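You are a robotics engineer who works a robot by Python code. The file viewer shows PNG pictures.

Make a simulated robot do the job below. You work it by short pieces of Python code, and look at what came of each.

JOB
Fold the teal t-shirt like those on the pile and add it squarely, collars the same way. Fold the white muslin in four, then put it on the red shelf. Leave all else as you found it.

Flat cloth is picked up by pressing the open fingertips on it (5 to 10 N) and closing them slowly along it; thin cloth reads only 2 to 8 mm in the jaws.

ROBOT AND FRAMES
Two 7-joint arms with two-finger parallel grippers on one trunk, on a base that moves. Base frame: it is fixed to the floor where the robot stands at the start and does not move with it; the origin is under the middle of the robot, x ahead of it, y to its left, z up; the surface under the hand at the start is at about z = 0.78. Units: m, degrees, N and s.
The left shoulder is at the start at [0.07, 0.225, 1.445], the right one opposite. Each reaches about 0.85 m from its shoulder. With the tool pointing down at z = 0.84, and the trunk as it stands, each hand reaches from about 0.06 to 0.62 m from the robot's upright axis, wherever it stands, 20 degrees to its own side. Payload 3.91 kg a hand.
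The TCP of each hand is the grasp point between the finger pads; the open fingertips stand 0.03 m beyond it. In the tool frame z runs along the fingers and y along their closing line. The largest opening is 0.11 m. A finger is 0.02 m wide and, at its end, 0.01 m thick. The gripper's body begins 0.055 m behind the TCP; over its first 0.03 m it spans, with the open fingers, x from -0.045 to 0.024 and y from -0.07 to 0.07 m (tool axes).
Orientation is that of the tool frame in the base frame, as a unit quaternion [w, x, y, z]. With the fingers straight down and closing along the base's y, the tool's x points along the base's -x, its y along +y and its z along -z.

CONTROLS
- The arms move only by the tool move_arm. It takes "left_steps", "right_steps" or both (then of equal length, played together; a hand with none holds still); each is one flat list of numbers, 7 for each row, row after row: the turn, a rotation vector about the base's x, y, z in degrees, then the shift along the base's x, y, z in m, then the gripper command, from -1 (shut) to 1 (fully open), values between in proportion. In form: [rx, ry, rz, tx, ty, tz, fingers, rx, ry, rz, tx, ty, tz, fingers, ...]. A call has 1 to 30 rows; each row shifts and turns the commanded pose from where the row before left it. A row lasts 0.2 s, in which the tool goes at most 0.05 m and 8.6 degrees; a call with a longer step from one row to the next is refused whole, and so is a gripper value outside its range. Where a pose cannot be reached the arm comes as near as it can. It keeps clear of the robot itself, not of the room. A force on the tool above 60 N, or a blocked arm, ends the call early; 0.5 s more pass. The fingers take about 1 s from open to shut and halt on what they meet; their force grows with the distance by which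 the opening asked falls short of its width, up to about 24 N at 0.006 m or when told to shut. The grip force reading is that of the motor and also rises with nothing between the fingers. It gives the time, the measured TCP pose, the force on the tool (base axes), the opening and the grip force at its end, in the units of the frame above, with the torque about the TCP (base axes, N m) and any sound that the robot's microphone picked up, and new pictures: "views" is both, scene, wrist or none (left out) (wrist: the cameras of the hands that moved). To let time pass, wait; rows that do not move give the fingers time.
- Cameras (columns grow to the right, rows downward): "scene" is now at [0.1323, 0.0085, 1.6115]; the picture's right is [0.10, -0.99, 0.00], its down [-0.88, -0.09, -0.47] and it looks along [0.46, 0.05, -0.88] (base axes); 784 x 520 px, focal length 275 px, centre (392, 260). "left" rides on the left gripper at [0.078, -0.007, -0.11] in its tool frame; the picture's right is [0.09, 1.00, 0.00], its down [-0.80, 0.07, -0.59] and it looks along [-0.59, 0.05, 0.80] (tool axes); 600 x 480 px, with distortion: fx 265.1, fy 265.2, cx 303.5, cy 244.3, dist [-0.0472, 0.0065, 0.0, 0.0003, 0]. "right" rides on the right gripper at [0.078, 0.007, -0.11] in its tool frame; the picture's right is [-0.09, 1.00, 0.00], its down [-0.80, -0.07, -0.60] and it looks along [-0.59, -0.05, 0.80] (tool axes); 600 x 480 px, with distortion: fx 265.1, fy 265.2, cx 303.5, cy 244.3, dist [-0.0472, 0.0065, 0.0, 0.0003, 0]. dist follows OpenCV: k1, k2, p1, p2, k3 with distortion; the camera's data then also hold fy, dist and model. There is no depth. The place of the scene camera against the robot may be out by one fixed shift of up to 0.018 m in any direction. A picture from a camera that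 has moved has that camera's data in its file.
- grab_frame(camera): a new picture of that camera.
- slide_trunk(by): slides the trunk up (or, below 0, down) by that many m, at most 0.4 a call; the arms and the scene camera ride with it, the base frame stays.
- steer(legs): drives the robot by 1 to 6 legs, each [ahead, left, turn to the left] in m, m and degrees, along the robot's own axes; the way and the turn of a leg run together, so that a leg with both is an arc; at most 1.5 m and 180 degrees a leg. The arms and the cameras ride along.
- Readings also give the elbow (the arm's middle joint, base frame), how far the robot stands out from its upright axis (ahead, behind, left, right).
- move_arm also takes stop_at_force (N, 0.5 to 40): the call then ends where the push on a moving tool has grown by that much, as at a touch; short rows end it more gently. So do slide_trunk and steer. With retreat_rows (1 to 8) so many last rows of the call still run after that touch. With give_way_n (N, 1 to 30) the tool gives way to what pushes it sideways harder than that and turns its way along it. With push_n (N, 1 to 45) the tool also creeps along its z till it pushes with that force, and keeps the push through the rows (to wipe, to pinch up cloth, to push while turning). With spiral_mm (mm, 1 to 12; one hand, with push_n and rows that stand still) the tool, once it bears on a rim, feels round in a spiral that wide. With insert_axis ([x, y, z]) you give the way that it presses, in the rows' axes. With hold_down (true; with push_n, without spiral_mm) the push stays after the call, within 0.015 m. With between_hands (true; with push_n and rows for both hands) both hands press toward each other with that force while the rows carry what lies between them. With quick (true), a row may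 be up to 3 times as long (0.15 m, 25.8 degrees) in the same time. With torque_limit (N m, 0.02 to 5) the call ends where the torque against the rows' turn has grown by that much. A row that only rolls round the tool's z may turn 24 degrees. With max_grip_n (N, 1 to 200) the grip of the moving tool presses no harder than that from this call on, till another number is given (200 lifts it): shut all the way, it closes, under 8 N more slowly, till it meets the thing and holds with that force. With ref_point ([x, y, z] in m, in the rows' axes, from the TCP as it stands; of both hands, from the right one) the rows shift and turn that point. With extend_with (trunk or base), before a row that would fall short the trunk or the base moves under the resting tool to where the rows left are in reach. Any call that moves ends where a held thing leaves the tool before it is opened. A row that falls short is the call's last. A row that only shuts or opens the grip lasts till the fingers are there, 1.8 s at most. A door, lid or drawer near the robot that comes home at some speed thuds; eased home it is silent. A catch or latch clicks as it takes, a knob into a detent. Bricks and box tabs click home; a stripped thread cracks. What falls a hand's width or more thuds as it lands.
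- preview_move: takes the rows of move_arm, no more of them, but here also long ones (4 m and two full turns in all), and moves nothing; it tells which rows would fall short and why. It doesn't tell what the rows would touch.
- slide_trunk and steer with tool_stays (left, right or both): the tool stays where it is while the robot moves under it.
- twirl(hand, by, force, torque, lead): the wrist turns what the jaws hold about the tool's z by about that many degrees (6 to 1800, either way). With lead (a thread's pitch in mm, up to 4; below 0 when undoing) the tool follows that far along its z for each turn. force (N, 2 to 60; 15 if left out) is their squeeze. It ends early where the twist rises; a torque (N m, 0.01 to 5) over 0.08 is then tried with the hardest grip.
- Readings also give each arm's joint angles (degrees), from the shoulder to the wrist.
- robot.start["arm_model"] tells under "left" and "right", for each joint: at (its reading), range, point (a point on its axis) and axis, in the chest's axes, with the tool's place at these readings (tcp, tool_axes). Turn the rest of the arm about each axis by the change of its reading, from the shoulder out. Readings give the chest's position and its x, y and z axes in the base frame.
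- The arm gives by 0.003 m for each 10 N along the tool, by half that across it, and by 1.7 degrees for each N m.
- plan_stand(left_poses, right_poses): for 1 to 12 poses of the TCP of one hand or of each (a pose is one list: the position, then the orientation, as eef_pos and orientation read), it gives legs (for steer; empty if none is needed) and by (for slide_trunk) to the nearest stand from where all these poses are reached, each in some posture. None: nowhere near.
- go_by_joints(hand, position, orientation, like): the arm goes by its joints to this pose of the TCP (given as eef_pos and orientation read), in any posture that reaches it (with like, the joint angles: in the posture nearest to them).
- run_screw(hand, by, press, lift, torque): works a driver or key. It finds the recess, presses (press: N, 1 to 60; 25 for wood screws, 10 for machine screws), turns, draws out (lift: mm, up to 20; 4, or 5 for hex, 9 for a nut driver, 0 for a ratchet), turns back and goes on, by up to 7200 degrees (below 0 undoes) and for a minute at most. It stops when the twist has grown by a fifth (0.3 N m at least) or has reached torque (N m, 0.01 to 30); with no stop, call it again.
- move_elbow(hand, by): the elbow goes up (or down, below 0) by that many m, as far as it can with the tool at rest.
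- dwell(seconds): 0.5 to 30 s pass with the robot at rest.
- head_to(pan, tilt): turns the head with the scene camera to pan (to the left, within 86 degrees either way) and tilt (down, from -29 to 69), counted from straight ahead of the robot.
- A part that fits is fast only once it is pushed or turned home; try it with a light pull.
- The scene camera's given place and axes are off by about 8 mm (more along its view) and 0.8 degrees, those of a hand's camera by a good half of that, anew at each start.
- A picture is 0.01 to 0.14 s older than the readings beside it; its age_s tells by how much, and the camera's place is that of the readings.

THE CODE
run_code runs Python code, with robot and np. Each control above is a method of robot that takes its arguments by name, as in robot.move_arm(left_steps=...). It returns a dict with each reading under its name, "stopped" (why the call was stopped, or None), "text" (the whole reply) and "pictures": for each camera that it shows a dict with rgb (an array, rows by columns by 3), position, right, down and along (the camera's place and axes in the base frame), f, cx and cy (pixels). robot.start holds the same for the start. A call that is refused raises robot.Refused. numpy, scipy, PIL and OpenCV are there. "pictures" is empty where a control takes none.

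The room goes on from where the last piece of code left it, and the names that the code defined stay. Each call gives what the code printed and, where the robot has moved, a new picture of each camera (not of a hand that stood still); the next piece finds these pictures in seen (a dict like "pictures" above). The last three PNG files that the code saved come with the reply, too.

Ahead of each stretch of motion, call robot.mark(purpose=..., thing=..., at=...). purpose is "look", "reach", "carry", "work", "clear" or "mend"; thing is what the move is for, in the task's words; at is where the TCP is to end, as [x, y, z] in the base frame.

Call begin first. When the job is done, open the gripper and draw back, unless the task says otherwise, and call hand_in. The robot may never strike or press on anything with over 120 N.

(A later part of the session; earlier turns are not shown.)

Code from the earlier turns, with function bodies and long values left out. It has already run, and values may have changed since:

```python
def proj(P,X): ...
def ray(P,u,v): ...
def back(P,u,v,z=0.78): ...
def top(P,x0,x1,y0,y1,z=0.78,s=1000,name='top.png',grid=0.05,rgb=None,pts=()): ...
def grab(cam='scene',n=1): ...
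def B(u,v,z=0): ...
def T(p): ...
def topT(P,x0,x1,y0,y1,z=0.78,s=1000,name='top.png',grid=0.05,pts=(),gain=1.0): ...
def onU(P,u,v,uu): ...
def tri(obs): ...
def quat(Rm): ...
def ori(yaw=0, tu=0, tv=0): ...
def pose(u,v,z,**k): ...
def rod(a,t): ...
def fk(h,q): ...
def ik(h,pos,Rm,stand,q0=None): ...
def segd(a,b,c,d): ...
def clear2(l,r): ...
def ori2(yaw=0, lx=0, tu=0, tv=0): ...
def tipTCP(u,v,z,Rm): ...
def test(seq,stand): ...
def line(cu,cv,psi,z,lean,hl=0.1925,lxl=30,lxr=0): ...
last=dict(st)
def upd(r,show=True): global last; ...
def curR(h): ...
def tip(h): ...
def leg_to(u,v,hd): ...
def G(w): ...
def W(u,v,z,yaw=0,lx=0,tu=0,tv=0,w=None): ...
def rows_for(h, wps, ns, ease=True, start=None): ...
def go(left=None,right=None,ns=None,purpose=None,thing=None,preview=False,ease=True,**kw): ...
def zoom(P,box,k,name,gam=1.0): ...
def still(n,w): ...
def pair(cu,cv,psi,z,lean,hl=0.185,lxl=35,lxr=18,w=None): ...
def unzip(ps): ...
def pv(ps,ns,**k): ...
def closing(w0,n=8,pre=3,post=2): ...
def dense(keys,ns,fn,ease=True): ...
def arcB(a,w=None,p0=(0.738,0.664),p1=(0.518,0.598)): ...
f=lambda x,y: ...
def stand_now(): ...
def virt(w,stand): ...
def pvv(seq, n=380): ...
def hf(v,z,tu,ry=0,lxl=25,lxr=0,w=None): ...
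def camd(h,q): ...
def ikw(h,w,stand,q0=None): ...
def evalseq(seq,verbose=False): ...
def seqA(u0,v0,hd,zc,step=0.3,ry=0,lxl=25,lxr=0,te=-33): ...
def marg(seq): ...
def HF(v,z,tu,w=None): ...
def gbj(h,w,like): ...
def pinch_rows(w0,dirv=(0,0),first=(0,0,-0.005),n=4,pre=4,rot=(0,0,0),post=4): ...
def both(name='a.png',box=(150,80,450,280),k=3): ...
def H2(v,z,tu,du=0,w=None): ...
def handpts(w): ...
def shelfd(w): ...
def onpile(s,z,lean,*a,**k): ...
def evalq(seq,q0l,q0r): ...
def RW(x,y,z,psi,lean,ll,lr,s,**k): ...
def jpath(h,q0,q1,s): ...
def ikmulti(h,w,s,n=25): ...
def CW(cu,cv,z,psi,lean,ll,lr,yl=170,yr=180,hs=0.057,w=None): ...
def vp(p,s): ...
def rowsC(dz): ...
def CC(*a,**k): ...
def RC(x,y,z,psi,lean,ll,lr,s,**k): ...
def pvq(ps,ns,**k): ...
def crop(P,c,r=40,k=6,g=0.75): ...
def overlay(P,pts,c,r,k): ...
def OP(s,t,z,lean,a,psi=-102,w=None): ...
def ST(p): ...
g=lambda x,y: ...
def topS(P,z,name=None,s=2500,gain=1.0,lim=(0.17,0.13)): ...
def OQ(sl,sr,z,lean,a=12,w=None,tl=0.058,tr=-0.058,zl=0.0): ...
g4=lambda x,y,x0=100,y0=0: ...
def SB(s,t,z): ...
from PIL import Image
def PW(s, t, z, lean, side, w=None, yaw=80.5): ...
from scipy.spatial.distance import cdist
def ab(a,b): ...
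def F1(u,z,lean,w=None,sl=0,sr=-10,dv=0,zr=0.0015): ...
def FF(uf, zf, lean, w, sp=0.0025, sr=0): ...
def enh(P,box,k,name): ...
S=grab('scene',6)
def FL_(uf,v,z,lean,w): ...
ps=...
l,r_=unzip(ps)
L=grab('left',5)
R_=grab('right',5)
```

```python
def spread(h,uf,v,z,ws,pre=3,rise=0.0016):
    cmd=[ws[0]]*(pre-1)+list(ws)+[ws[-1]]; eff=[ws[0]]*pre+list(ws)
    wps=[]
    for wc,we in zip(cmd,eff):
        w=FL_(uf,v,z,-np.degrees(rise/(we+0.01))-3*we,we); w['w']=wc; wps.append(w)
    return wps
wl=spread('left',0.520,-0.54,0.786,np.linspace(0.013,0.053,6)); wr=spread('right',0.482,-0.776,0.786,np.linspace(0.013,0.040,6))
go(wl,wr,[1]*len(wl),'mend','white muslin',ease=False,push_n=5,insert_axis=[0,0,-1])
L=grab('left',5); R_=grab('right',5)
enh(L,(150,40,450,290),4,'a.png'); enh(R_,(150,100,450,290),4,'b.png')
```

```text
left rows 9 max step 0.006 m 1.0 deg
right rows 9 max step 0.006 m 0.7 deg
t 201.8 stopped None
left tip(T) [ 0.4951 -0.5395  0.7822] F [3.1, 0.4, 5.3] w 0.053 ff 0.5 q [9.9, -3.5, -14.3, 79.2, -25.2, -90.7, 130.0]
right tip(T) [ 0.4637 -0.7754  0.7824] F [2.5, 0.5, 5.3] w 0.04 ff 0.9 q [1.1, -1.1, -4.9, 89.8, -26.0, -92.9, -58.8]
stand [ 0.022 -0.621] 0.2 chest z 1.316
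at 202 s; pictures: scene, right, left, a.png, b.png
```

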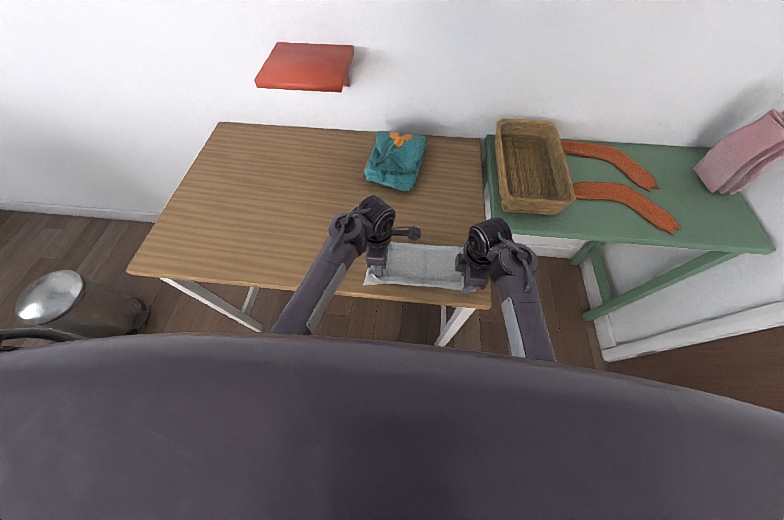

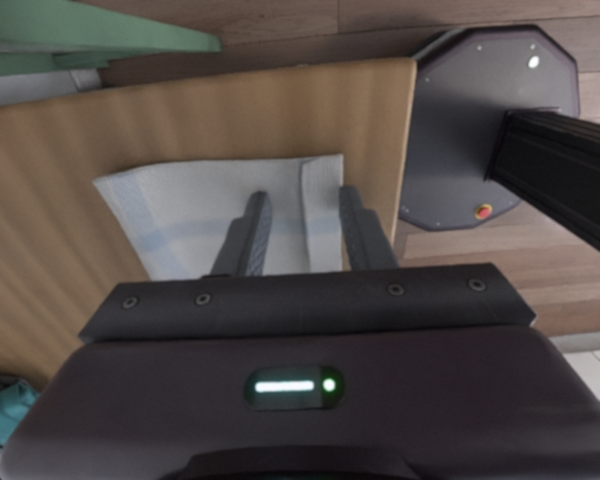

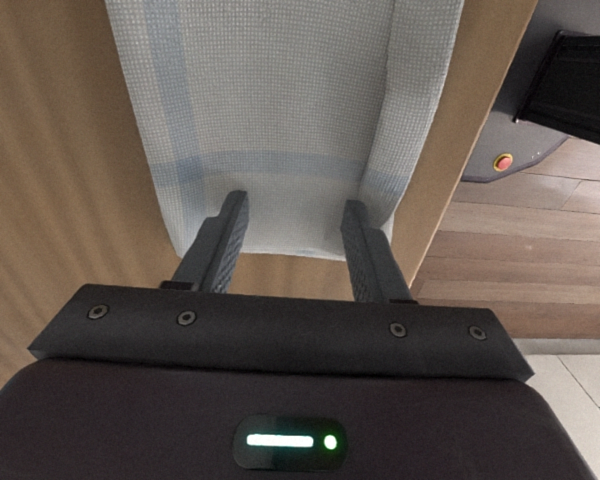

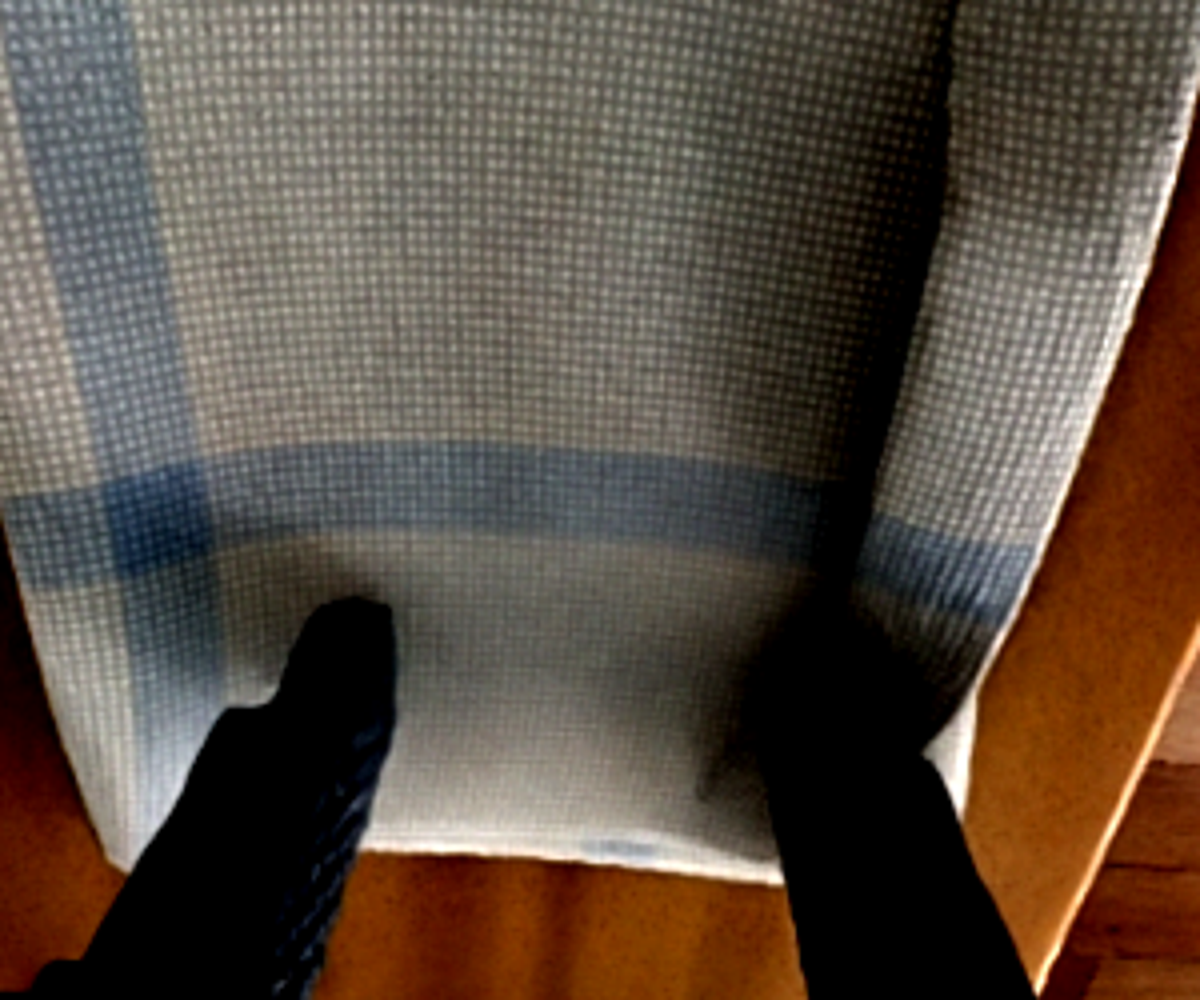

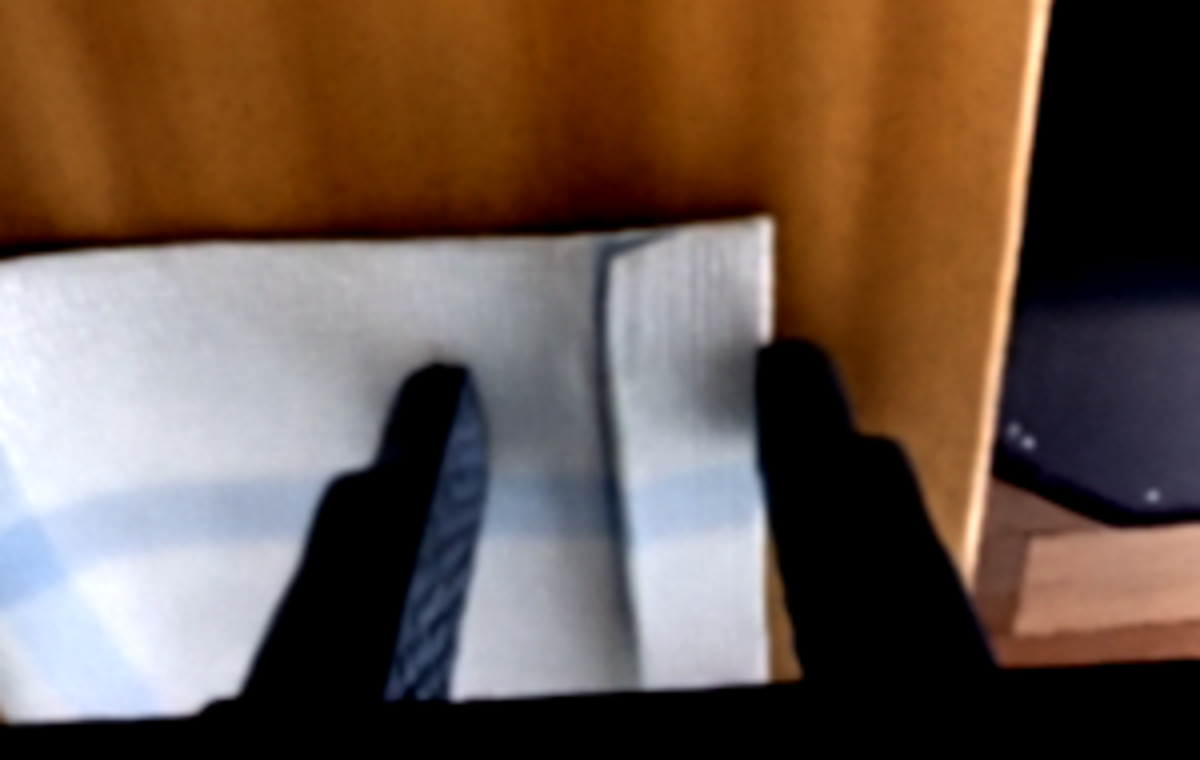

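```python
def NL_(un,v,z,lean,w):
    # near finger's inner tip corner at (un,z)
    c,s=np.cos(np.radians(lean)),np.sin(np.radians(lean)); return W(un+w/2*c,v,z+w/2*s,90,0,0,-lean,w)
ws=np.linspace(0.053,0.098,8); cmd=[ws[0]]+list(ws[1:])+[ws[-1]]*4; eff=[ws[0]]*2+list(ws[1:])+[ws[-1]]*3
wl=[]
for wc,we in zip(cmd,eff):
    w=FL_(0.5216,-0.5395,0.782,-np.degrees(0.0006/(we+0.01)),we); w['w']=wc; wl.append(w)
cmd=[0.04,0.04,0.034,0.027,0.020,0.013,0,0,0,0,0,0]; eff=[0.04,0.04,0.04,0.034,0.027,0.020,0.013,0.006,0.003,0.003,0.003,0.003]; le=[0.5,2.6,2.8,3,3.3,3.8,4.2,4.5,4.5,4.5,4.5,4.5]
wr=[]
for wc,we,ln in zip(cmd,eff,le):
    w=NL_(0.4425,-0.7754,0.7832,ln,we); w['w']=wc; wr.append(w)
go(wl,wr,[1]*len(wl),'mend','white muslin',ease=False,push_n=7,insert_axis=[0,0,-1],max_grip_n=24)
L=grab('left',5); R_=grab('right',5)
enh(L,(150,40,480,290),4,'a.png'); enh(R_,(150,100,450,290),4,'b.png')
```

```text
left rows 12 max step 0.003 m 0.7 deg
right rows 12 max step 0.004 m 2.2 deg
t 204.4 stopped None
left tip(T) [ 0.4732 -0.5405  0.7814] F [3.1, 1.6, 6.3] w 0.0983 ff 0.8 q [5.5, -1.7, -16.4, 84.6, -24.6, -90.3, 131.1]
right tip(T) [ 0.4443 -0.7758  0.7821] F [1.7, 3.0, 7.6] w 0.0022 ff 3.6 q [-6.3, 2.9, -7.7, 97.9, -25.9, -86.2, -56.1]
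stand [ 0.022 -0.621] 0.2 chest z 1.316
at 204 s; pictures: scene, right, left, a.png, b.png
```

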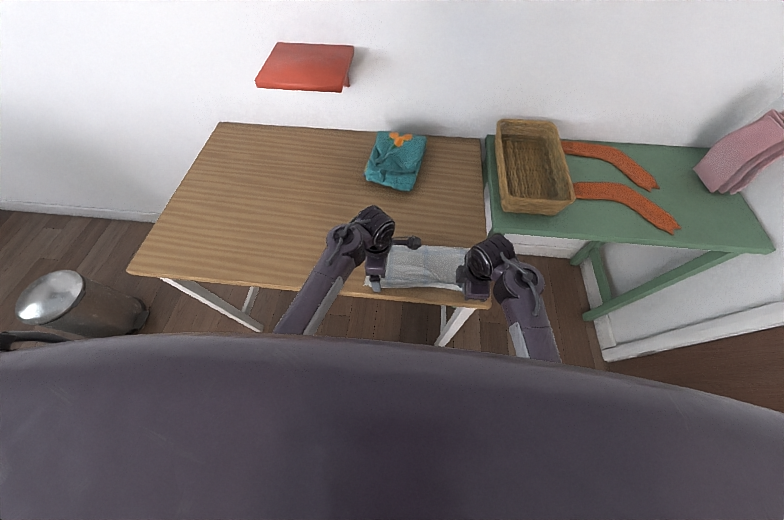

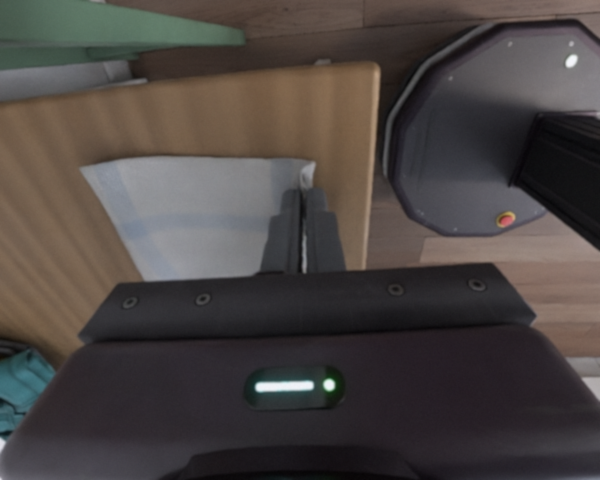

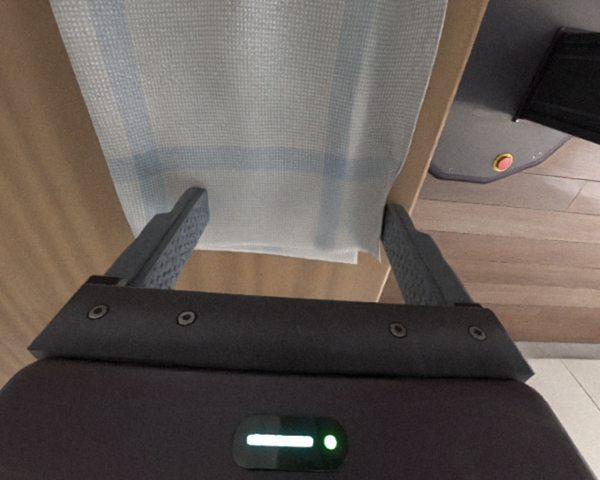

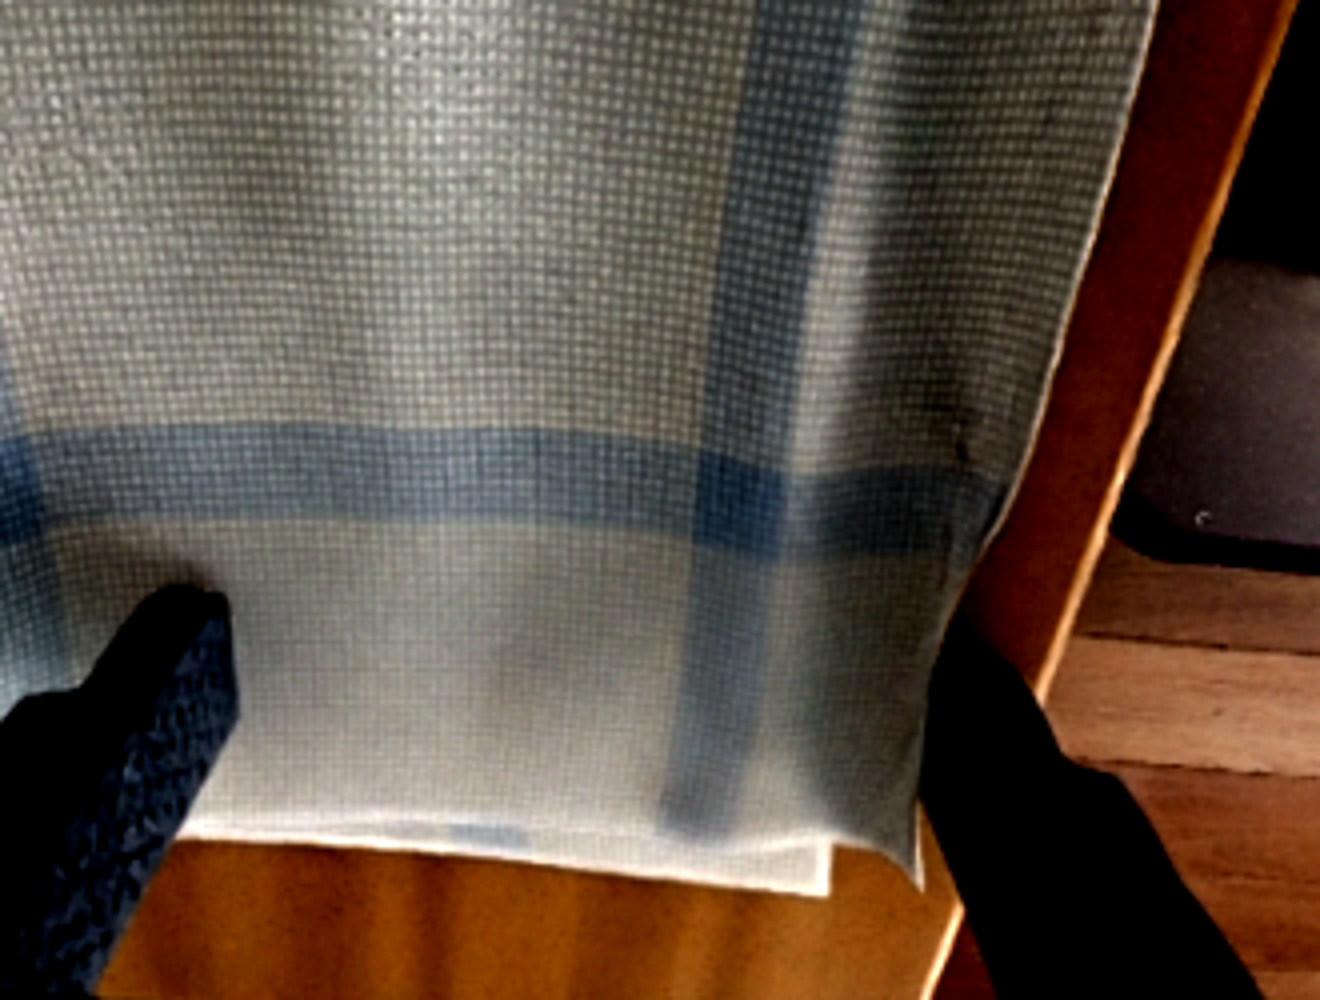

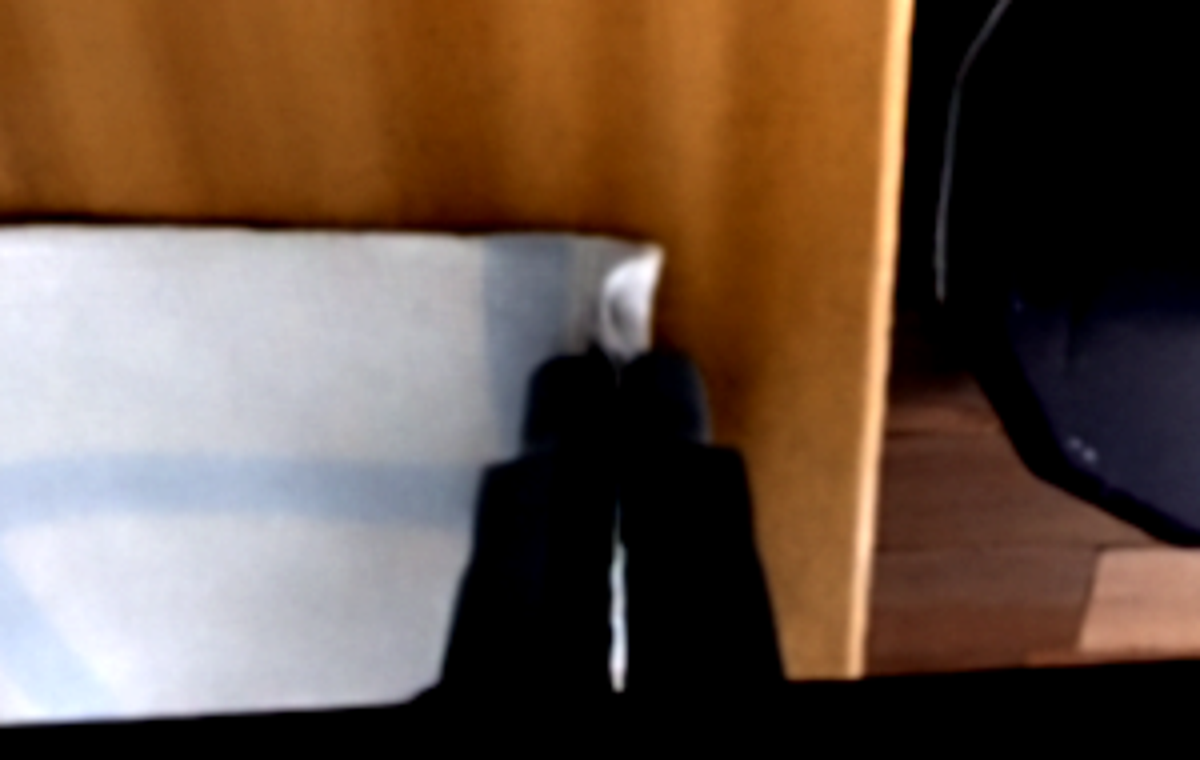

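```python
def RW(u,z,lean,w): return W(u,-0.7765,z,90,0,0,-lean,w)
wl=[FL_(0.5216,-0.5405,0.7825,-0.5,0.10),FL_(0.5216,-0.5405,0.7825,-0.5,0.11),FL_(0.5216,-0.5405,0.7825,-0.5,0.11),FL_(0.5216,-0.5405,0.784,-0.5,0.11),FL_(0.518,-0.5405,0.81,0,0.11),W(0.47,-0.55,0.865,90,0,0,-8,0.08)]
wr=[RW(0.445,0.790,15,0),RW(0.444,0.796,38,0),RW(0.443,0.7965,38,0.012),RW(0.415,0.7965,38,0.012),RW(0.402,0.812,32,0.02),RW(0.41,0.86,12,0.03)]
ns=[2,4,3,4,2,4]
if pv(list(zip(wl,wr)),ns):
    go(wl,wr,ns,'clear','white muslin')
    S=grab('scene',3); L=grab('left',3); R_=grab('right',3)
    Image.fromarray(np.hstack([topT(P,0.36,0.70,-0.88,-0.46,z=0.782,s=1500,name=None,gain=1.1) for P in (L,R_,S)])).save('t.png')
    enh(L,(100,0,400,250),4,'a.png'); enh(R_,(100,100,400,290),4,'b.png')
```

```text
every row is in reach
left rows 19 max step 0.016 m 2.2 deg
right rows 19 max step 0.015 m 6.2 deg
t 208.9 stopped None
left tip(T) [ 0.4679 -0.5495  0.8612] F [1.6, 1.2, -0.3] w 0.0798 ff 0.0 q [1.3, -1.0, -19.2, 102.0, -23.4, -97.4, 132.2]
right tip(T) [ 0.4077 -0.7771  0.8566] F [-0.7, -0.3, -1.9] w 0.0297 ff 0.1 q [-17.6, 5.4, -9.0, 119.5, -23.8, -89.8, -55.5]
stand [ 0.022 -0.621] 0.2 chest z 1.3159
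at 209 s; pictures: scene, right, left, t.png, a.png, b.png
```

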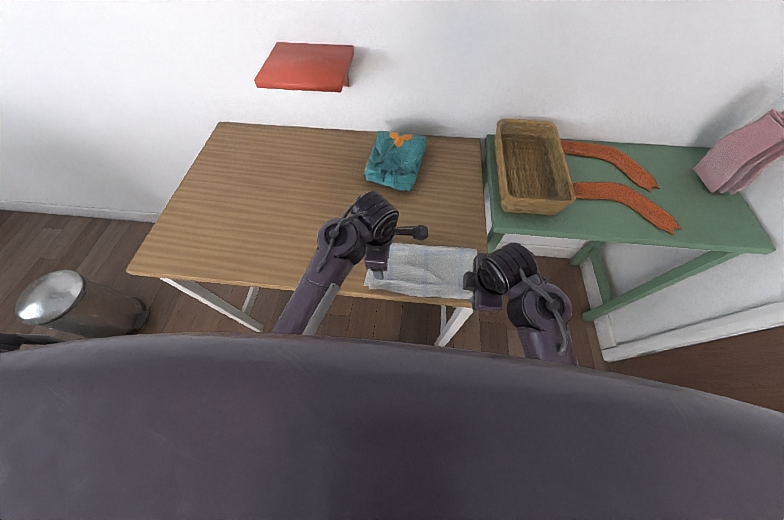

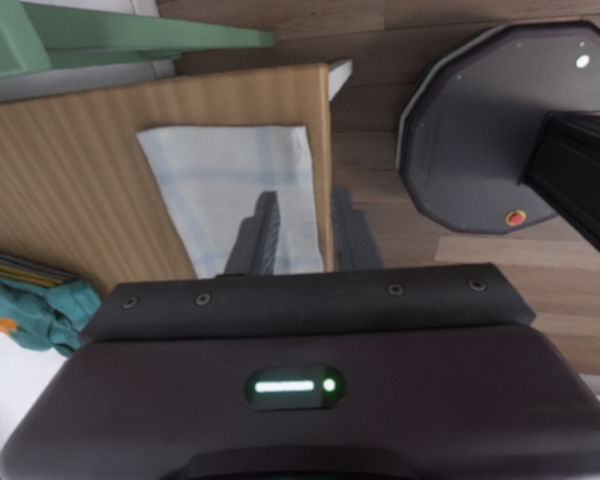

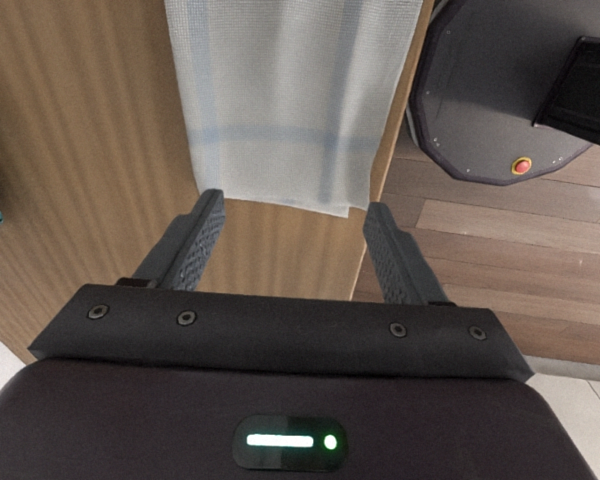

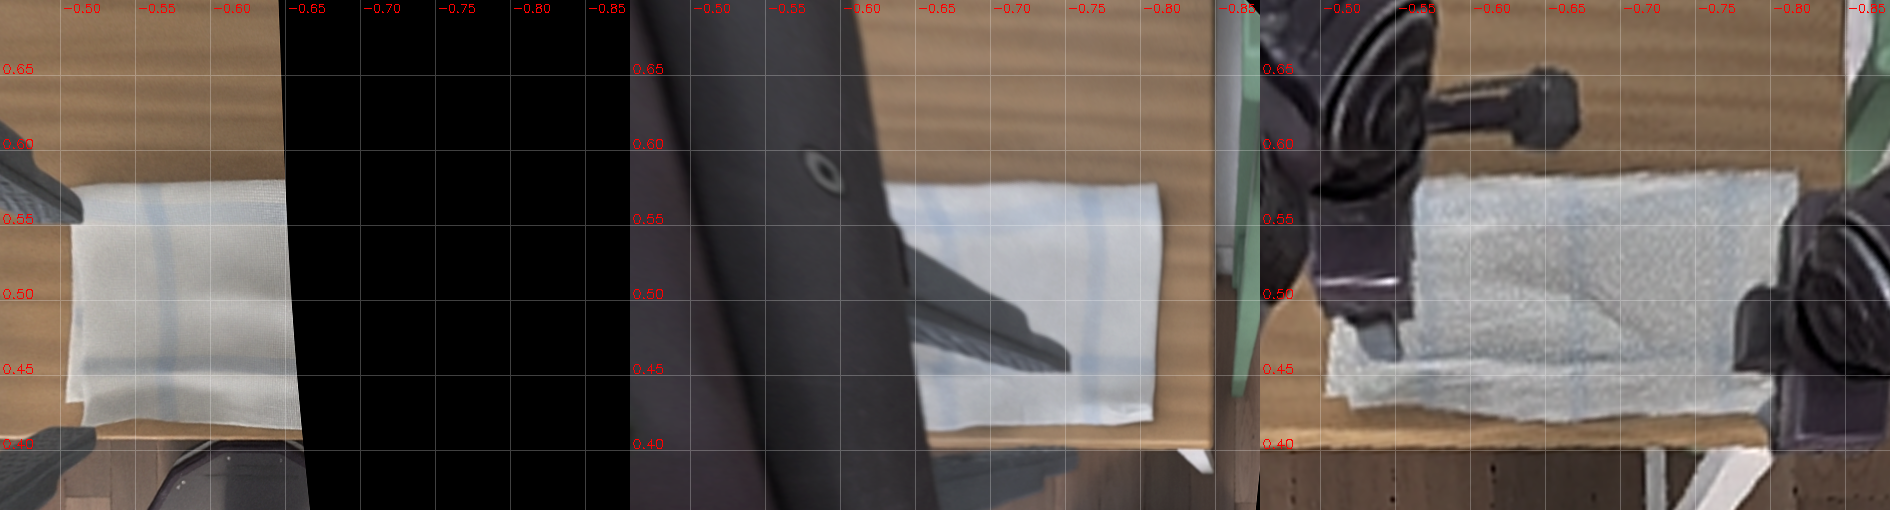

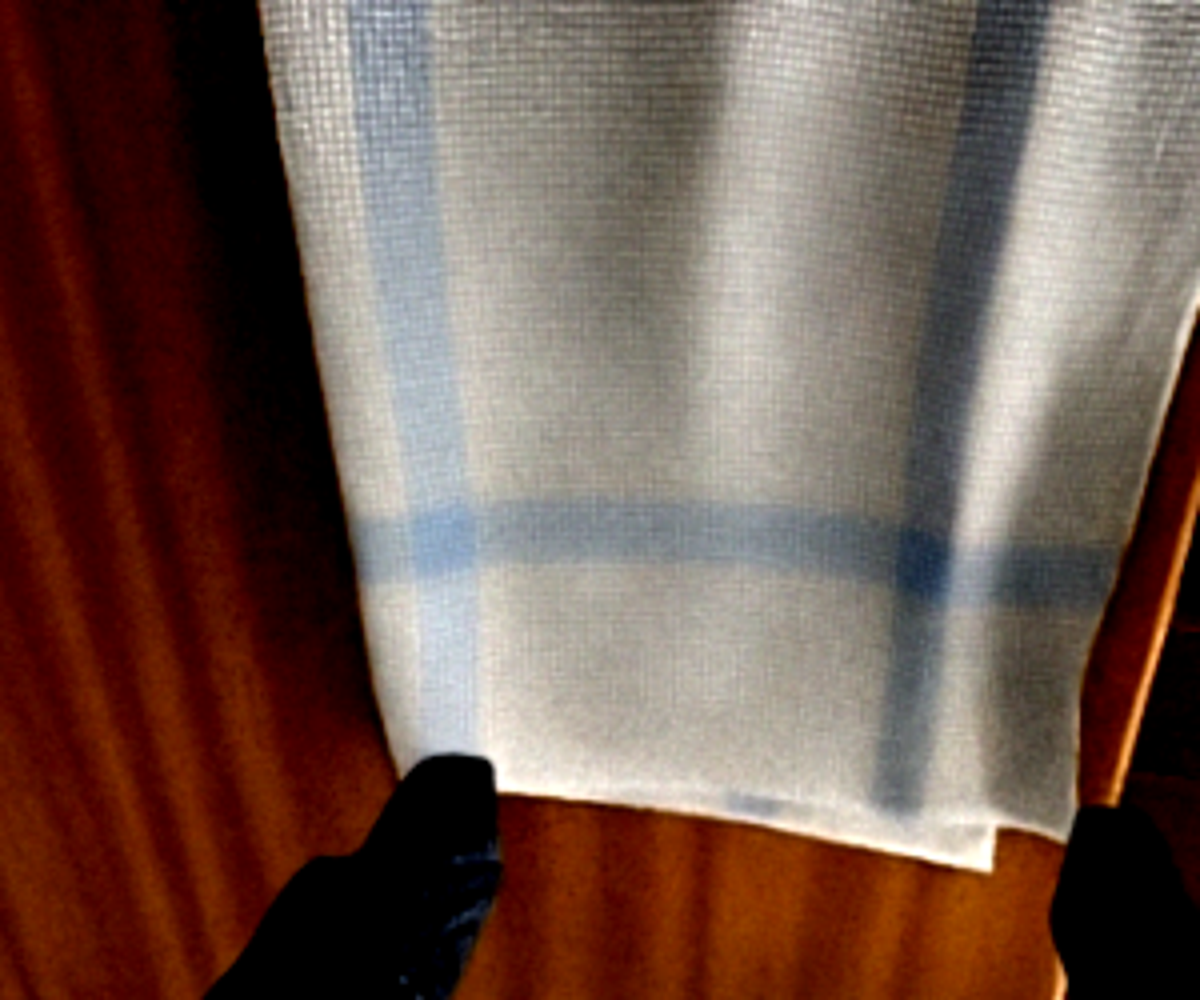

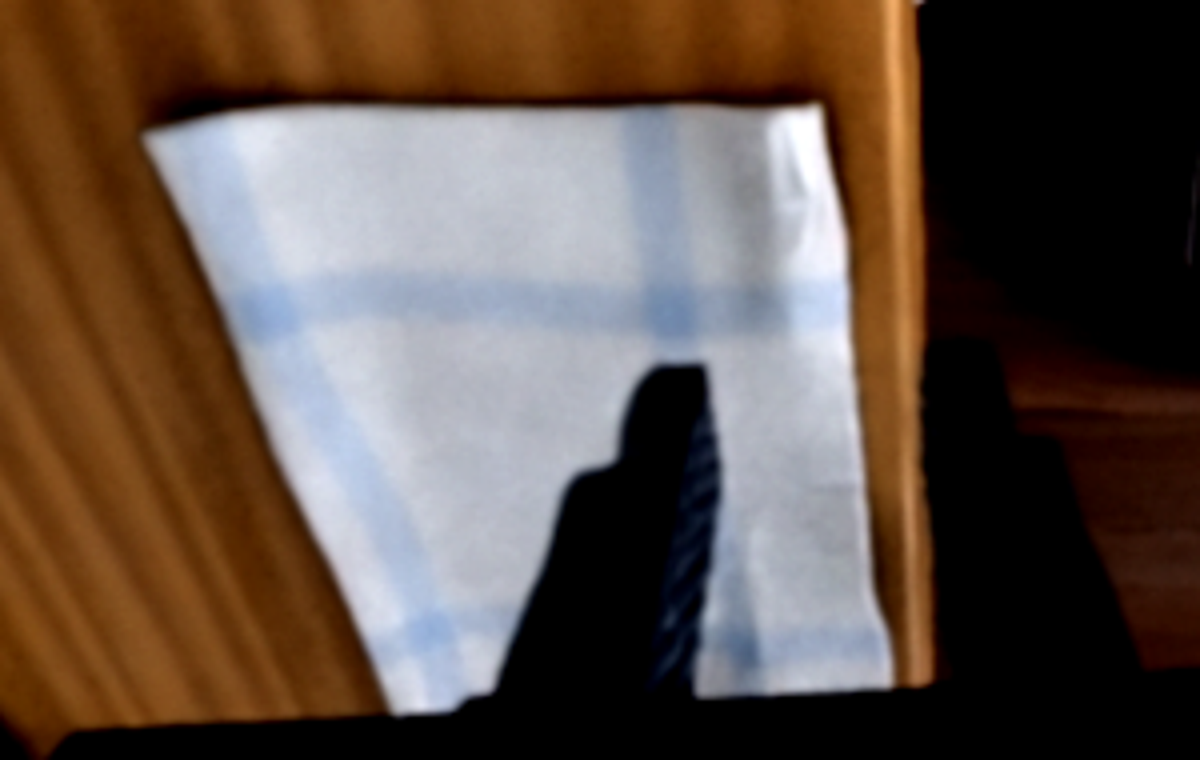

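```python
S10,L19,R19=S,L,R_
def PP(cu,cv,z,psi,lean,al=-10,ar=17,w=None,hs=0.054,yl=0):
    c,s=np.cos(np.radians(psi)),np.sin(np.radians(psi)); ax=B(c,s,0); o=[]
    for sg,a,y in ((1,al,yl),(-1,ar,0)):
        w_=W(cu+sg*hs*c,cv+sg*hs*s,z+0.01*abs(np.sin(np.radians(a))),psi+y,a,0,0,w)
        w_['R']=rod(ax,-np.radians(lean))@w_['R']; o.append(w_)
    return tuple(o)
a,b=PP(0.6,-0.66,0.9,90,40); print(T(a['R'][:,2]).round(2),T(b['R'][:,2]).round(2),a['p'],b['p'])
a,b=PP(0.6,-0.66,0.9,0,40); print(T(a['R'][:,2]).round(2),T(b['R'][:,2]).round(2),a['p'],b['p'])
st=stand_now()
for al,ar in [(-10,17),(0,28),(-5,25)]:
    keys=[(0.513,-0.659,0.85,0,0),(0.513,-0.659,0.782,0,0),(0.513,-0.659,0.86,0,5),(0.53,-0.655,0.93,10,12),(0.62,-0.65,0.94,50,20),(0.69,-0.64,0.935,90,25),(0.58,-0.64,0.87,90,35),(0.49,-0.64,0.797,90,42)]
    print(al,ar,'gap %.3f'%cdist(*[handpts(x) for x in PP(*keys[0],al,ar)]).min())
    evalq([(*PP(*k,al,ar),st) for k in keys],[10,0,-19,90,0,-90,30],[-5,10,-9,110,0,-70,-140*0+-20])
```

```text
[ 0.63 -0.17 -0.75] [ 0.61  0.29 -0.73] [ 0.6        -0.606       0.90173648] [ 0.6        -0.714       0.90292372]
[-0.17 -0.63 -0.75] [ 0.29 -0.61 -0.73] [ 0.654      -0.66        0.90173648] [ 0.546      -0.66        0.90292372]
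-10 17 gap 0.028
l e0.000 [ 40 -20 -15  41  -4 -95  29] cam0.085 r e0.000 [  3  11 -39 104  -2 -87  42] cam0.102 clr 0.098 shelf 0.268
l e0.003 [ 51 -20 -15  13 -16 -75  40] cam0.113 r e0.000 [  4  12 -42  94  -1 -76  44] cam0.115 clr 0.139 shelf 0.286
l e0.000 [ 37 -20 -10  47  -7 -96  28] cam0.082 r e0.000 [  9  13 -44 104  -2 -92  47] cam0.100 clr 0.088 shelf 0.261
l e0.003 [  39  -20  -15   57   39 -105   -6] cam0.059 r e0.000 [  15   12  -44  108   -2 -103   34] cam0.079 clr 0.070 shelf 0.245
l e0.000 [ 35 -20   6  65  -7 -90  60] cam0.114 r e0.000 [ 16   5 -27  99  -1 -87 -24] cam0.091 clr 0.181 shelf 0.215
l e0.000 [ 31 -10 -12  70  -6 -76 109] cam0.162 r e0.000 [ 29 -15   5  74  -8 -77 -86] cam0.145 clr 0.211 shelf 0.166
l e0.000 [  8   8 -30  94  -4 -62 124] cam0.177 r e0.000 [  2   1 -10  96 -24 -58 -60] cam0.142 clr 0.211 shelf 0.280
l e0.000 [ -4  19 -46  97  19 -44 119] cam0.180 r e0.000 [-14  16 -25 101  -4 -37 -61] cam0.159 clr 0.211 shelf 0.390
0 28 gap 0.027
l e0.000 [ 31 -16 -24  57  -3 -91  31] cam0.090 r e0.000 [ 12  25 -56 108   0 -79  59] cam0.124 clr 0.107 shelf 0.288
l e0.000 [ 34 -16 -24  42  -5 -79  33] cam0.105 r e0.000 [ 12  24 -62  97   7 -69  58] cam0.131 clr 0.124 shelf 0.302
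l e0.000 [ 28 -17 -19  61  -2 -92  27] cam0.087 r e0.000 [ 17  25 -60 108  -3 -85  63] cam0.121 clr 0.095 shelf 0.281
l e0.000 [ 28 -19 -12  73   1 -99  28] cam0.080 r e0.000 [ 17  22 -53 114  -5 -94  46] cam0.098 clr 0.102 shelf 0.269
l e0.000 [ 31 -15  -8  71  -3 -86  67] cam0.123 r e0.000 [  6  -1 -17 104  -5 -76 -32] cam0.108 clr 0.196 shelf 0.239
l e0.000 [ 36  -5 -26  67  -4 -79 120] cam0.167 r e0.000 [ 33 -20  24  70 -24 -79 -87] cam0.144 clr 0.212 shelf 0.183
l e0.000 [ 21  16 -50  91   2 -70 139] cam0.180 r e0.000 [  6   7  -5  91 -49 -46 -42] cam0.144 clr 0.212 shelf 0.293
l e0.000 [ 33  28 -92  94  22 -64 161] cam0.188 r e0.000 [-10  24 -24  98 -20 -25 -46] cam0.162 clr 0.212 shelf 0.401
-5 25 gap 0.026
l e0.000 [ 35 -18 -20  50  -3 -93  29] cam0.086 r e0.000 [  8  21 -50 107  -1 -81  54] cam0.118 clr 0.106 shelf 0.277
l e0.000 [ 40 -19 -19  32  -5 -80  31] cam0.103 r e0.000 [  9  21 -55  97   4 -70  54] cam0.127 clr 0.128 shelf 0.294
l e0.000 [ 32 -19 -15  55  -2 -94  25] cam0.083 r e0.000 [ 13  22 -55 107  -3 -87  58] cam0.115 clr 0.092 shelf 0.271
l e0.000 [  32  -20  -10   67   10 -102   19] cam0.071 r e0.000 [ 16  19 -50 113  -4 -97  42] cam0.092 clr 0.095 shelf 0.257
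l e0.000 [ 33 -18  -1  68  -3 -88  61] cam0.116 r e0.000 [  9   1 -20 103  -3 -79 -30] cam0.103 clr 0.194 shelf 0.229
l e0.000 [ 33  -7 -19  69  -5 -77 114] cam0.165 r e0.000 [ 31 -20  19  72 -15 -78 -92] cam0.148 clr 0.221 shelf 0.174
l e0.000 [ 14  13 -40  93   1 -66 131] cam0.178 r e0.000 [  4   2  -3  93 -44 -52 -49] cam0.142 clr 0.221 shelf 0.286
l e0.000 [ 11  25 -66  95  28 -52 133] cam0.183 r e0.000 [-12  22 -23  99 -17 -29 -50] cam0.160 clr 0.221 shelf 0.396
at 209 s; pictures: none, as the robot has not moved
```

```python
def RX(st,x,y): 
    c,s=np.cos(np.radians(st[2])),np.sin(np.radians(st[2])); return st[0]+c*x-s*y, st[1]+s*x+c*y
for st in [(0.10,-0.38,-35,1.316),(0.11,-0.36,-42,1.316),(0.11,-0.40,-35,1.37)]:
    ps_=90+st[2]
    keys=[(0.513,-0.659,0.85,0,0),(0.513,-0.659,0.782,0,0),(0.513,-0.659,0.86,0,5),(0.53,-0.655,0.93,10,12),(*RX(st,0.67,0.07),0.935,ps_,25),(*RX(st,0.57,0.07),0.87,ps_,35),(*RX(st,0.49,0.07),0.797,ps_,42)]
    print(st,np.round(keys[4],3),np.round(keys[-1],3))
    evalq([(*PP(*k,-10,17),st) for k in keys],[10,0,-19,90,0,-90,60],[-5,10,-9,110,0,-70,-20])
for st in [(0.19,-0.29,0,1.316),(0.19,-0.29,0,1.42)]:
    print(st); evalq([(*PP(*k,-10,17),st) for k in [(0.75,-0.29,1.24,90,45),(1.03,-0.29,1.225,90,45),(0.96,-0.29,1.15,90,45),(0.89,-0.29,1.076,90,45),(0.83,-0.29,1.08,90,45)]],[10,0,-19,90,0,-60,120],[-5,10,-9,110,0,-60,-60])
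```

```text
(0.1, -0.38, -35, 1.316) [ 0.689 -0.707  0.935 55.    25.   ] [ 0.542 -0.604  0.797 55.    42.   ]
l e0.000 [ 29 -14  -9  61   0 -99  50] cam0.096 r e0.000 [ -2  -3 -24 101  -2 -84 -10] cam0.089 clr 0.160 shelf 0.268
l e0.000 [ 31 -13  -7  48  -3 -87  52] cam0.109 r e0.000 [ -2  -1 -24  91  -6 -73  -6] cam0.103 clr 0.167 shelf 0.286
l e0.000 [ 26 -15  -6  68   1 -99  46] cam0.093 r e0.000 [  1   4 -31 103  -2 -85  -2] cam0.087 clr 0.151 shelf 0.261
l e0.000 [  22  -16   -2   84    5 -104   47] cam0.089 r e0.000 [  8   5 -35 108  -1 -93 -10] cam0.077 clr 0.157 shelf 0.245
l e0.000 [ 28  -9   1  75  -6 -79  95] cam0.150 r e0.000 [ 32 -15  -8  66 -10 -72 -71] cam0.138 clr 0.211 shelf 0.205
l e0.000 [  2   2  -8  97 -16 -61 112] cam0.171 r e0.000 [ 11   2 -28  88 -11 -58 -54] cam0.139 clr 0.211 shelf 0.224
l e0.000 [-13  16 -21 100  -1 -40 115] cam0.179 r e0.000 [ -3  10 -39  91   9 -40 -63] cam0.157 clr 0.211 shelf 0.276
(0.11, -0.36, -42, 1.316) [ 0.655 -0.756  0.935 48.    25.   ] [ 0.521 -0.636  0.797 48.    42.   ]
l e0.000 [  26  -11   -5   67    1 -101   51] cam0.095 r e0.000 [  1  -6 -26  97  -3 -84 -14] cam0.091 clr 0.162 shelf 0.268
l e0.000 [ 27 -10  -3  55  -3 -89  53] cam0.108 r e0.000 [  1  -4 -25  86  -6 -73 -10] cam0.104 clr 0.169 shelf 0.286
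l e0.000 [  23  -12   -2   73    2 -100   47] cam0.093 r e0.000 [  4   0 -33  99  -2 -84  -7] cam0.089 clr 0.155 shelf 0.261
l e0.000 [  20  -14    1   89    6 -105   48] cam0.089 r e0.000 [ 10   1 -37 104  -1 -92 -16] cam0.081 clr 0.161 shelf 0.245
l e0.000 [ 28  -9   1  75  -6 -79  95] cam0.150 r e0.000 [ 32 -15  -8  66 -10 -72 -71] cam0.138 clr 0.211 shelf 0.253
l e0.000 [  2   2  -8  97 -16 -61 112] cam0.171 r e0.000 [ 11   2 -28  88 -11 -58 -54] cam0.139 clr 0.211 shelf 0.268
l e0.000 [-13  16 -21 100  -1 -40 115] cam0.179 r e0.000 [ -3  10 -39  91   9 -40 -63] cam0.157 clr 0.211 shelf 0.298
(0.11, -0.4, -35, 1.37) [ 0.699 -0.727  0.935 55.    25.   ] [ 0.552 -0.624  0.797 55.    42.   ]
l e0.000 [ 25 -12  -8  59  -2 -93  50] cam0.102 r e0.000 [ -4   1 -27  96  -5 -75  -3] cam0.100 clr 0.161 shelf 0.268
l e0.000 [ 30 -12  -7  41  -5 -79  52] cam0.117 r e0.000 [ -1   2 -29  83  -7 -64   1] cam0.114 clr 0.173 shelf 0.286
l e0.000 [ 21 -13  -5  66  -1 -92  46] cam0.100 r e0.000 [  0   7 -36  97  -3 -77   4] cam0.098 clr 0.152 shelf 0.261
l e0.000 [ 16 -16   0  84   3 -98  46] cam0.093 r e0.000 [  6   9 -40 105  -2 -86  -3] cam0.086 clr 0.154 shelf 0.245
l e0.000 [ 27  -7   1  68  -9 -71  98] cam0.158 r e0.000 [ 32 -13  -9  58 -12 -64 -68] cam0.142 clr 0.211 shelf 0.213
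l e0.000 [  3   8 -14  88 -15 -52 118] cam0.177 r e0.000 [ 12   4 -32  80  -9 -49 -52] cam0.146 clr 0.211 shelf 0.230
l e0.000 [-11  14 -23  89   1 -31 114] cam0.179 r e0.000 [  0   9 -43  80   9 -31 -58] cam0.161 clr 0.211 shelf 0.275
(0.19, -0.29, 0, 1.316)
l e0.000 [  36   -4  -22  119    6 -108  105] cam0.137 r e0.000 [  32  -11  -16  120    9 -107  -86] cam0.122 clr 0.211 shelf 0.210
l e0.000 [ 75 -11  -4  37  -7 -67 105] cam0.164 r e0.000 [ 75 -12   6  37  -9 -66 -81] cam0.150 clr 0.211 shelf 0.165
l e0.000 [ 50  -9  -9  69  -7 -74 107] cam0.161 r e0.000 [ 49 -14   2  69 -10 -74 -82] cam0.144 clr 0.211 shelf 0.090
l e0.000 [ 32  -5 -15  87  -7 -73 110] cam0.164 r e0.000 [ 30 -13  -2  87 -12 -73 -80] cam0.144 clr 0.211 shelf 0.016
l e0.000 [ 23  -2 -18 102  -4 -79 110] cam0.161 r e0.000 [ 20 -14  -6 102  -7 -78 -84] cam0.143 clr 0.211 shelf 0.034
(0.19, -0.29, 0, 1.42)
l e0.000 [ 19   1 -24 120   2 -93 110] cam0.152 r e0.000 [ 14 -11 -15 121   4 -91 -86] cam0.135 clr 0.211 shelf 0.210
l e0.000 [ 65  -9  -8  38  -8 -58 107] cam0.170 r e0.000 [ 65 -10   3  38 -12 -57 -80] cam0.155 clr 0.211 shelf 0.165
l e0.000 [ 43  -5 -14  65 -10 -61 113] cam0.171 r e0.000 [ 42  -9  -2  64 -16 -60 -74] cam0.149 clr 0.211 shelf 0.090
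l e0.000 [ 27   2 -21  79  -9 -58 119] cam0.175 r e0.000 [ 25  -2 -10  79 -20 -56 -64] cam0.146 clr 0.211 shelf 0.016
l e0.000 [ 18   6 -24  95  -7 -63 120] cam0.174 r e0.000 [ 15  -1 -11  94 -20 -60 -63] cam0.142 clr 0.211 shelf 0.034
at 209 s; pictures: none, as the robot has not moved
```

```python
AL,AR=-7,20
for st in [(0.12,-0.42,-32,1.40),(0.12,-0.38,-38,1.40)]:
    ps_=90+st[2]
    keys=[(0.513,-0.659,0.87,0,0),(0.513,-0.659,0.782,0,0),(0.513,-0.659,0.86,0,5),(0.53,-0.655,0.93,10,12),(*RX(st,0.66,0.07),0.935,ps_,25),(*RX(st,0.56,0.07),0.87,ps_,35),(*RX(st,0.47,0.07),0.797,ps_,42),(*RX(st,0.58,0.07),0.95,ps_,42),(*RX(st,0.55,0.02),1.23,ps_,50)]
    print(st,np.round(keys[4],3),np.round(keys[6],3))
    evalq([(*PP(*k,AL,AR),st) for k in keys],[10,0,-19,90,0,-90,60],[-5,10,-9,110,0,-70,-20])
print(tip('left'),tip('right'))
st=(0.12,-0.41,-33,1.406)
for w in PP(0.513,-0.659,0.95,0,0,AL,AR): print(virt(w,st)['p'])
```

```text
(0.12, -0.42, -32, 1.4) [ 0.717 -0.71   0.935 58.    25.   ] [ 0.556 -0.61   0.797 58.    42.   ]
l e0.000 [ 21 -11 -14  63  -2 -91  52] cam0.106 r e0.000 [ -8   6 -29 100  -5 -70   3] cam0.107 clr 0.165 shelf 0.272
l e0.000 [ 28 -12 -13  39  -5 -73  54] cam0.125 r e0.000 [ -4   6 -32  83  -5 -56   6] cam0.125 clr 0.180 shelf 0.290
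l e0.000 [ 18 -12 -10  65  -3 -87  48] cam0.107 r e0.000 [ -3  13 -40  98   0 -69  10] cam0.109 clr 0.159 shelf 0.267
l e0.000 [ 12 -14  -5  84   0 -93  48] cam0.101 r e0.000 [  3  15 -43 106  -1 -78   3] cam0.096 clr 0.159 shelf 0.252
l e0.000 [ 25  -4  -6  67  -9 -67 104] cam0.164 r e0.000 [ 30 -13  -6  56 -15 -59 -69] cam0.147 clr 0.210 shelf 0.202
l e0.000 [  3  11 -21  85  -7 -49 118] cam0.178 r e0.000 [ 10   5 -31  76 -12 -42 -52] cam0.151 clr 0.210 shelf 0.220
l e0.000 [-13  11 -24  85   8 -28 109] cam0.178 r e0.000 [ -4   6 -36  76   4 -24 -64] cam0.167 clr 0.210 shelf 0.274
l e0.000 [  3  13 -21  96  -5 -53 118] cam0.177 r e0.000 [ 11   7 -32  88 -10 -47 -52] cam0.147 clr 0.210 shelf 0.222
l e0.000 [ 18   9 -26 126   0 -90 116] cam0.158 r e0.000 [ 10 -12 -17 124   2 -85 -86] cam0.139 clr 0.210 shelf 0.365
(0.12, -0.38, -38, 1.4) [ 0.683 -0.731  0.935 52.    25.   ] [ 0.533 -0.614  0.797 52.    42.   ]
l e0.000 [ 23 -11 -10  60  -2 -90  54] cam0.109 r e0.000 [ -5   0 -25  95  -7 -70  -7] cam0.106 clr 0.171 shelf 0.272
l e0.000 [ 31 -11 -10  34  -5 -71  57] cam0.128 r e0.000 [ -1   2 -28  77  -9 -56  -2] cam0.124 clr 0.186 shelf 0.290
l e0.000 [ 20 -11  -7  63  -3 -86  52] cam0.111 r e0.000 [ -1   7 -35  93  -3 -68   1] cam0.109 clr 0.167 shelf 0.267
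l e0.000 [ 13 -14  -2  82   0 -92  52] cam0.105 r e0.000 [  3   9 -38 102  -2 -77  -8] cam0.099 clr 0.167 shelf 0.252
l e0.000 [ 25  -4  -6  67  -9 -67 104] cam0.164 r e0.000 [ 30 -13  -6  56 -15 -59 -69] cam0.147 clr 0.210 shelf 0.231
l e0.000 [  3  11 -21  85  -7 -49 118] cam0.178 r e0.000 [ 10   5 -31  76 -12 -42 -52] cam0.151 clr 0.210 shelf 0.246
l e0.000 [-13  11 -24  85   8 -28 109] cam0.178 r e0.000 [ -4   6 -36  76   4 -24 -64] cam0.167 clr 0.210 shelf 0.289
l e0.000 [  3  13 -21  96  -5 -53 118] cam0.177 r e0.000 [ 11   7 -32  88 -10 -47 -52] cam0.147 clr 0.210 shelf 0.250
l e0.000 [ 18   9 -26 126   0 -90 116] cam0.158 r e0.000 [ 10 -12 -17 124   2 -85 -86] cam0.139 clr 0.210 shelf 0.380
[ 0.46790183 -0.54947672  0.8612315 ] [ 0.4077374  -0.77712923  0.85659779]
[ 0.53230859 -0.58454846  0.86111869]
[ 0.44193805 -0.64368529  0.8633202 ]
at 209 s; pictures: none, as the robot has not moved
```

```python
robot.mark(purpose='reach',thing='white muslin',at=[float(x) for x in B(0.46,-0.659,0.86)])
upd(robot.slide_trunk(by=0.085),False)
upd(robot.steer(legs=[leg_to(0.12,-0.41,-33)]))
S=grab('scene',4); L=grab('left',3); R_=grab('right',3)
Image.fromarray(np.hstack([topT(P,0.36,0.70,-0.88,-0.46,z=0.783,s=1500,name=None,gain=1.1) for P in (L,R_,S)])).save('t.png')
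ps=[PP(0.513,-0.659,0.83,0,0,AL,AR,0.034)]
evalq([(*ps[0],stand_now())],last['left_joint angles'],last['right_joint angles']); pv(ps,[10])
```

```text
t 213.0 stopped None
left tip(T) [ 0.5337 -0.592   0.9456] F [0.4, -0.7, -0.8] w 0.0798 ff 0.0 q [1.3, -1.4, -18.6, 101.9, -25.7, -97.5, 133.7]
right tip(T) [ 0.3596 -0.7495  0.9417] F [0.0, 0.0, -0.6] w 0.0297 ff 0.0 q [-17.6, 5.6, -9.3, 119.6, -23.2, -89.8, -55.7]
stand [ 0.124 -0.408] -33.1 chest z 1.4006
l e0.000 [ 23 -12 -13  53  -4 -83  54] cam0.116 r e0.000 [ -7   6 -28  92  -7 -63   2] cam0.115 clr 0.173 shelf 0.277
every row is in reach
at 213 s; pictures: scene, right, left, t.png
```

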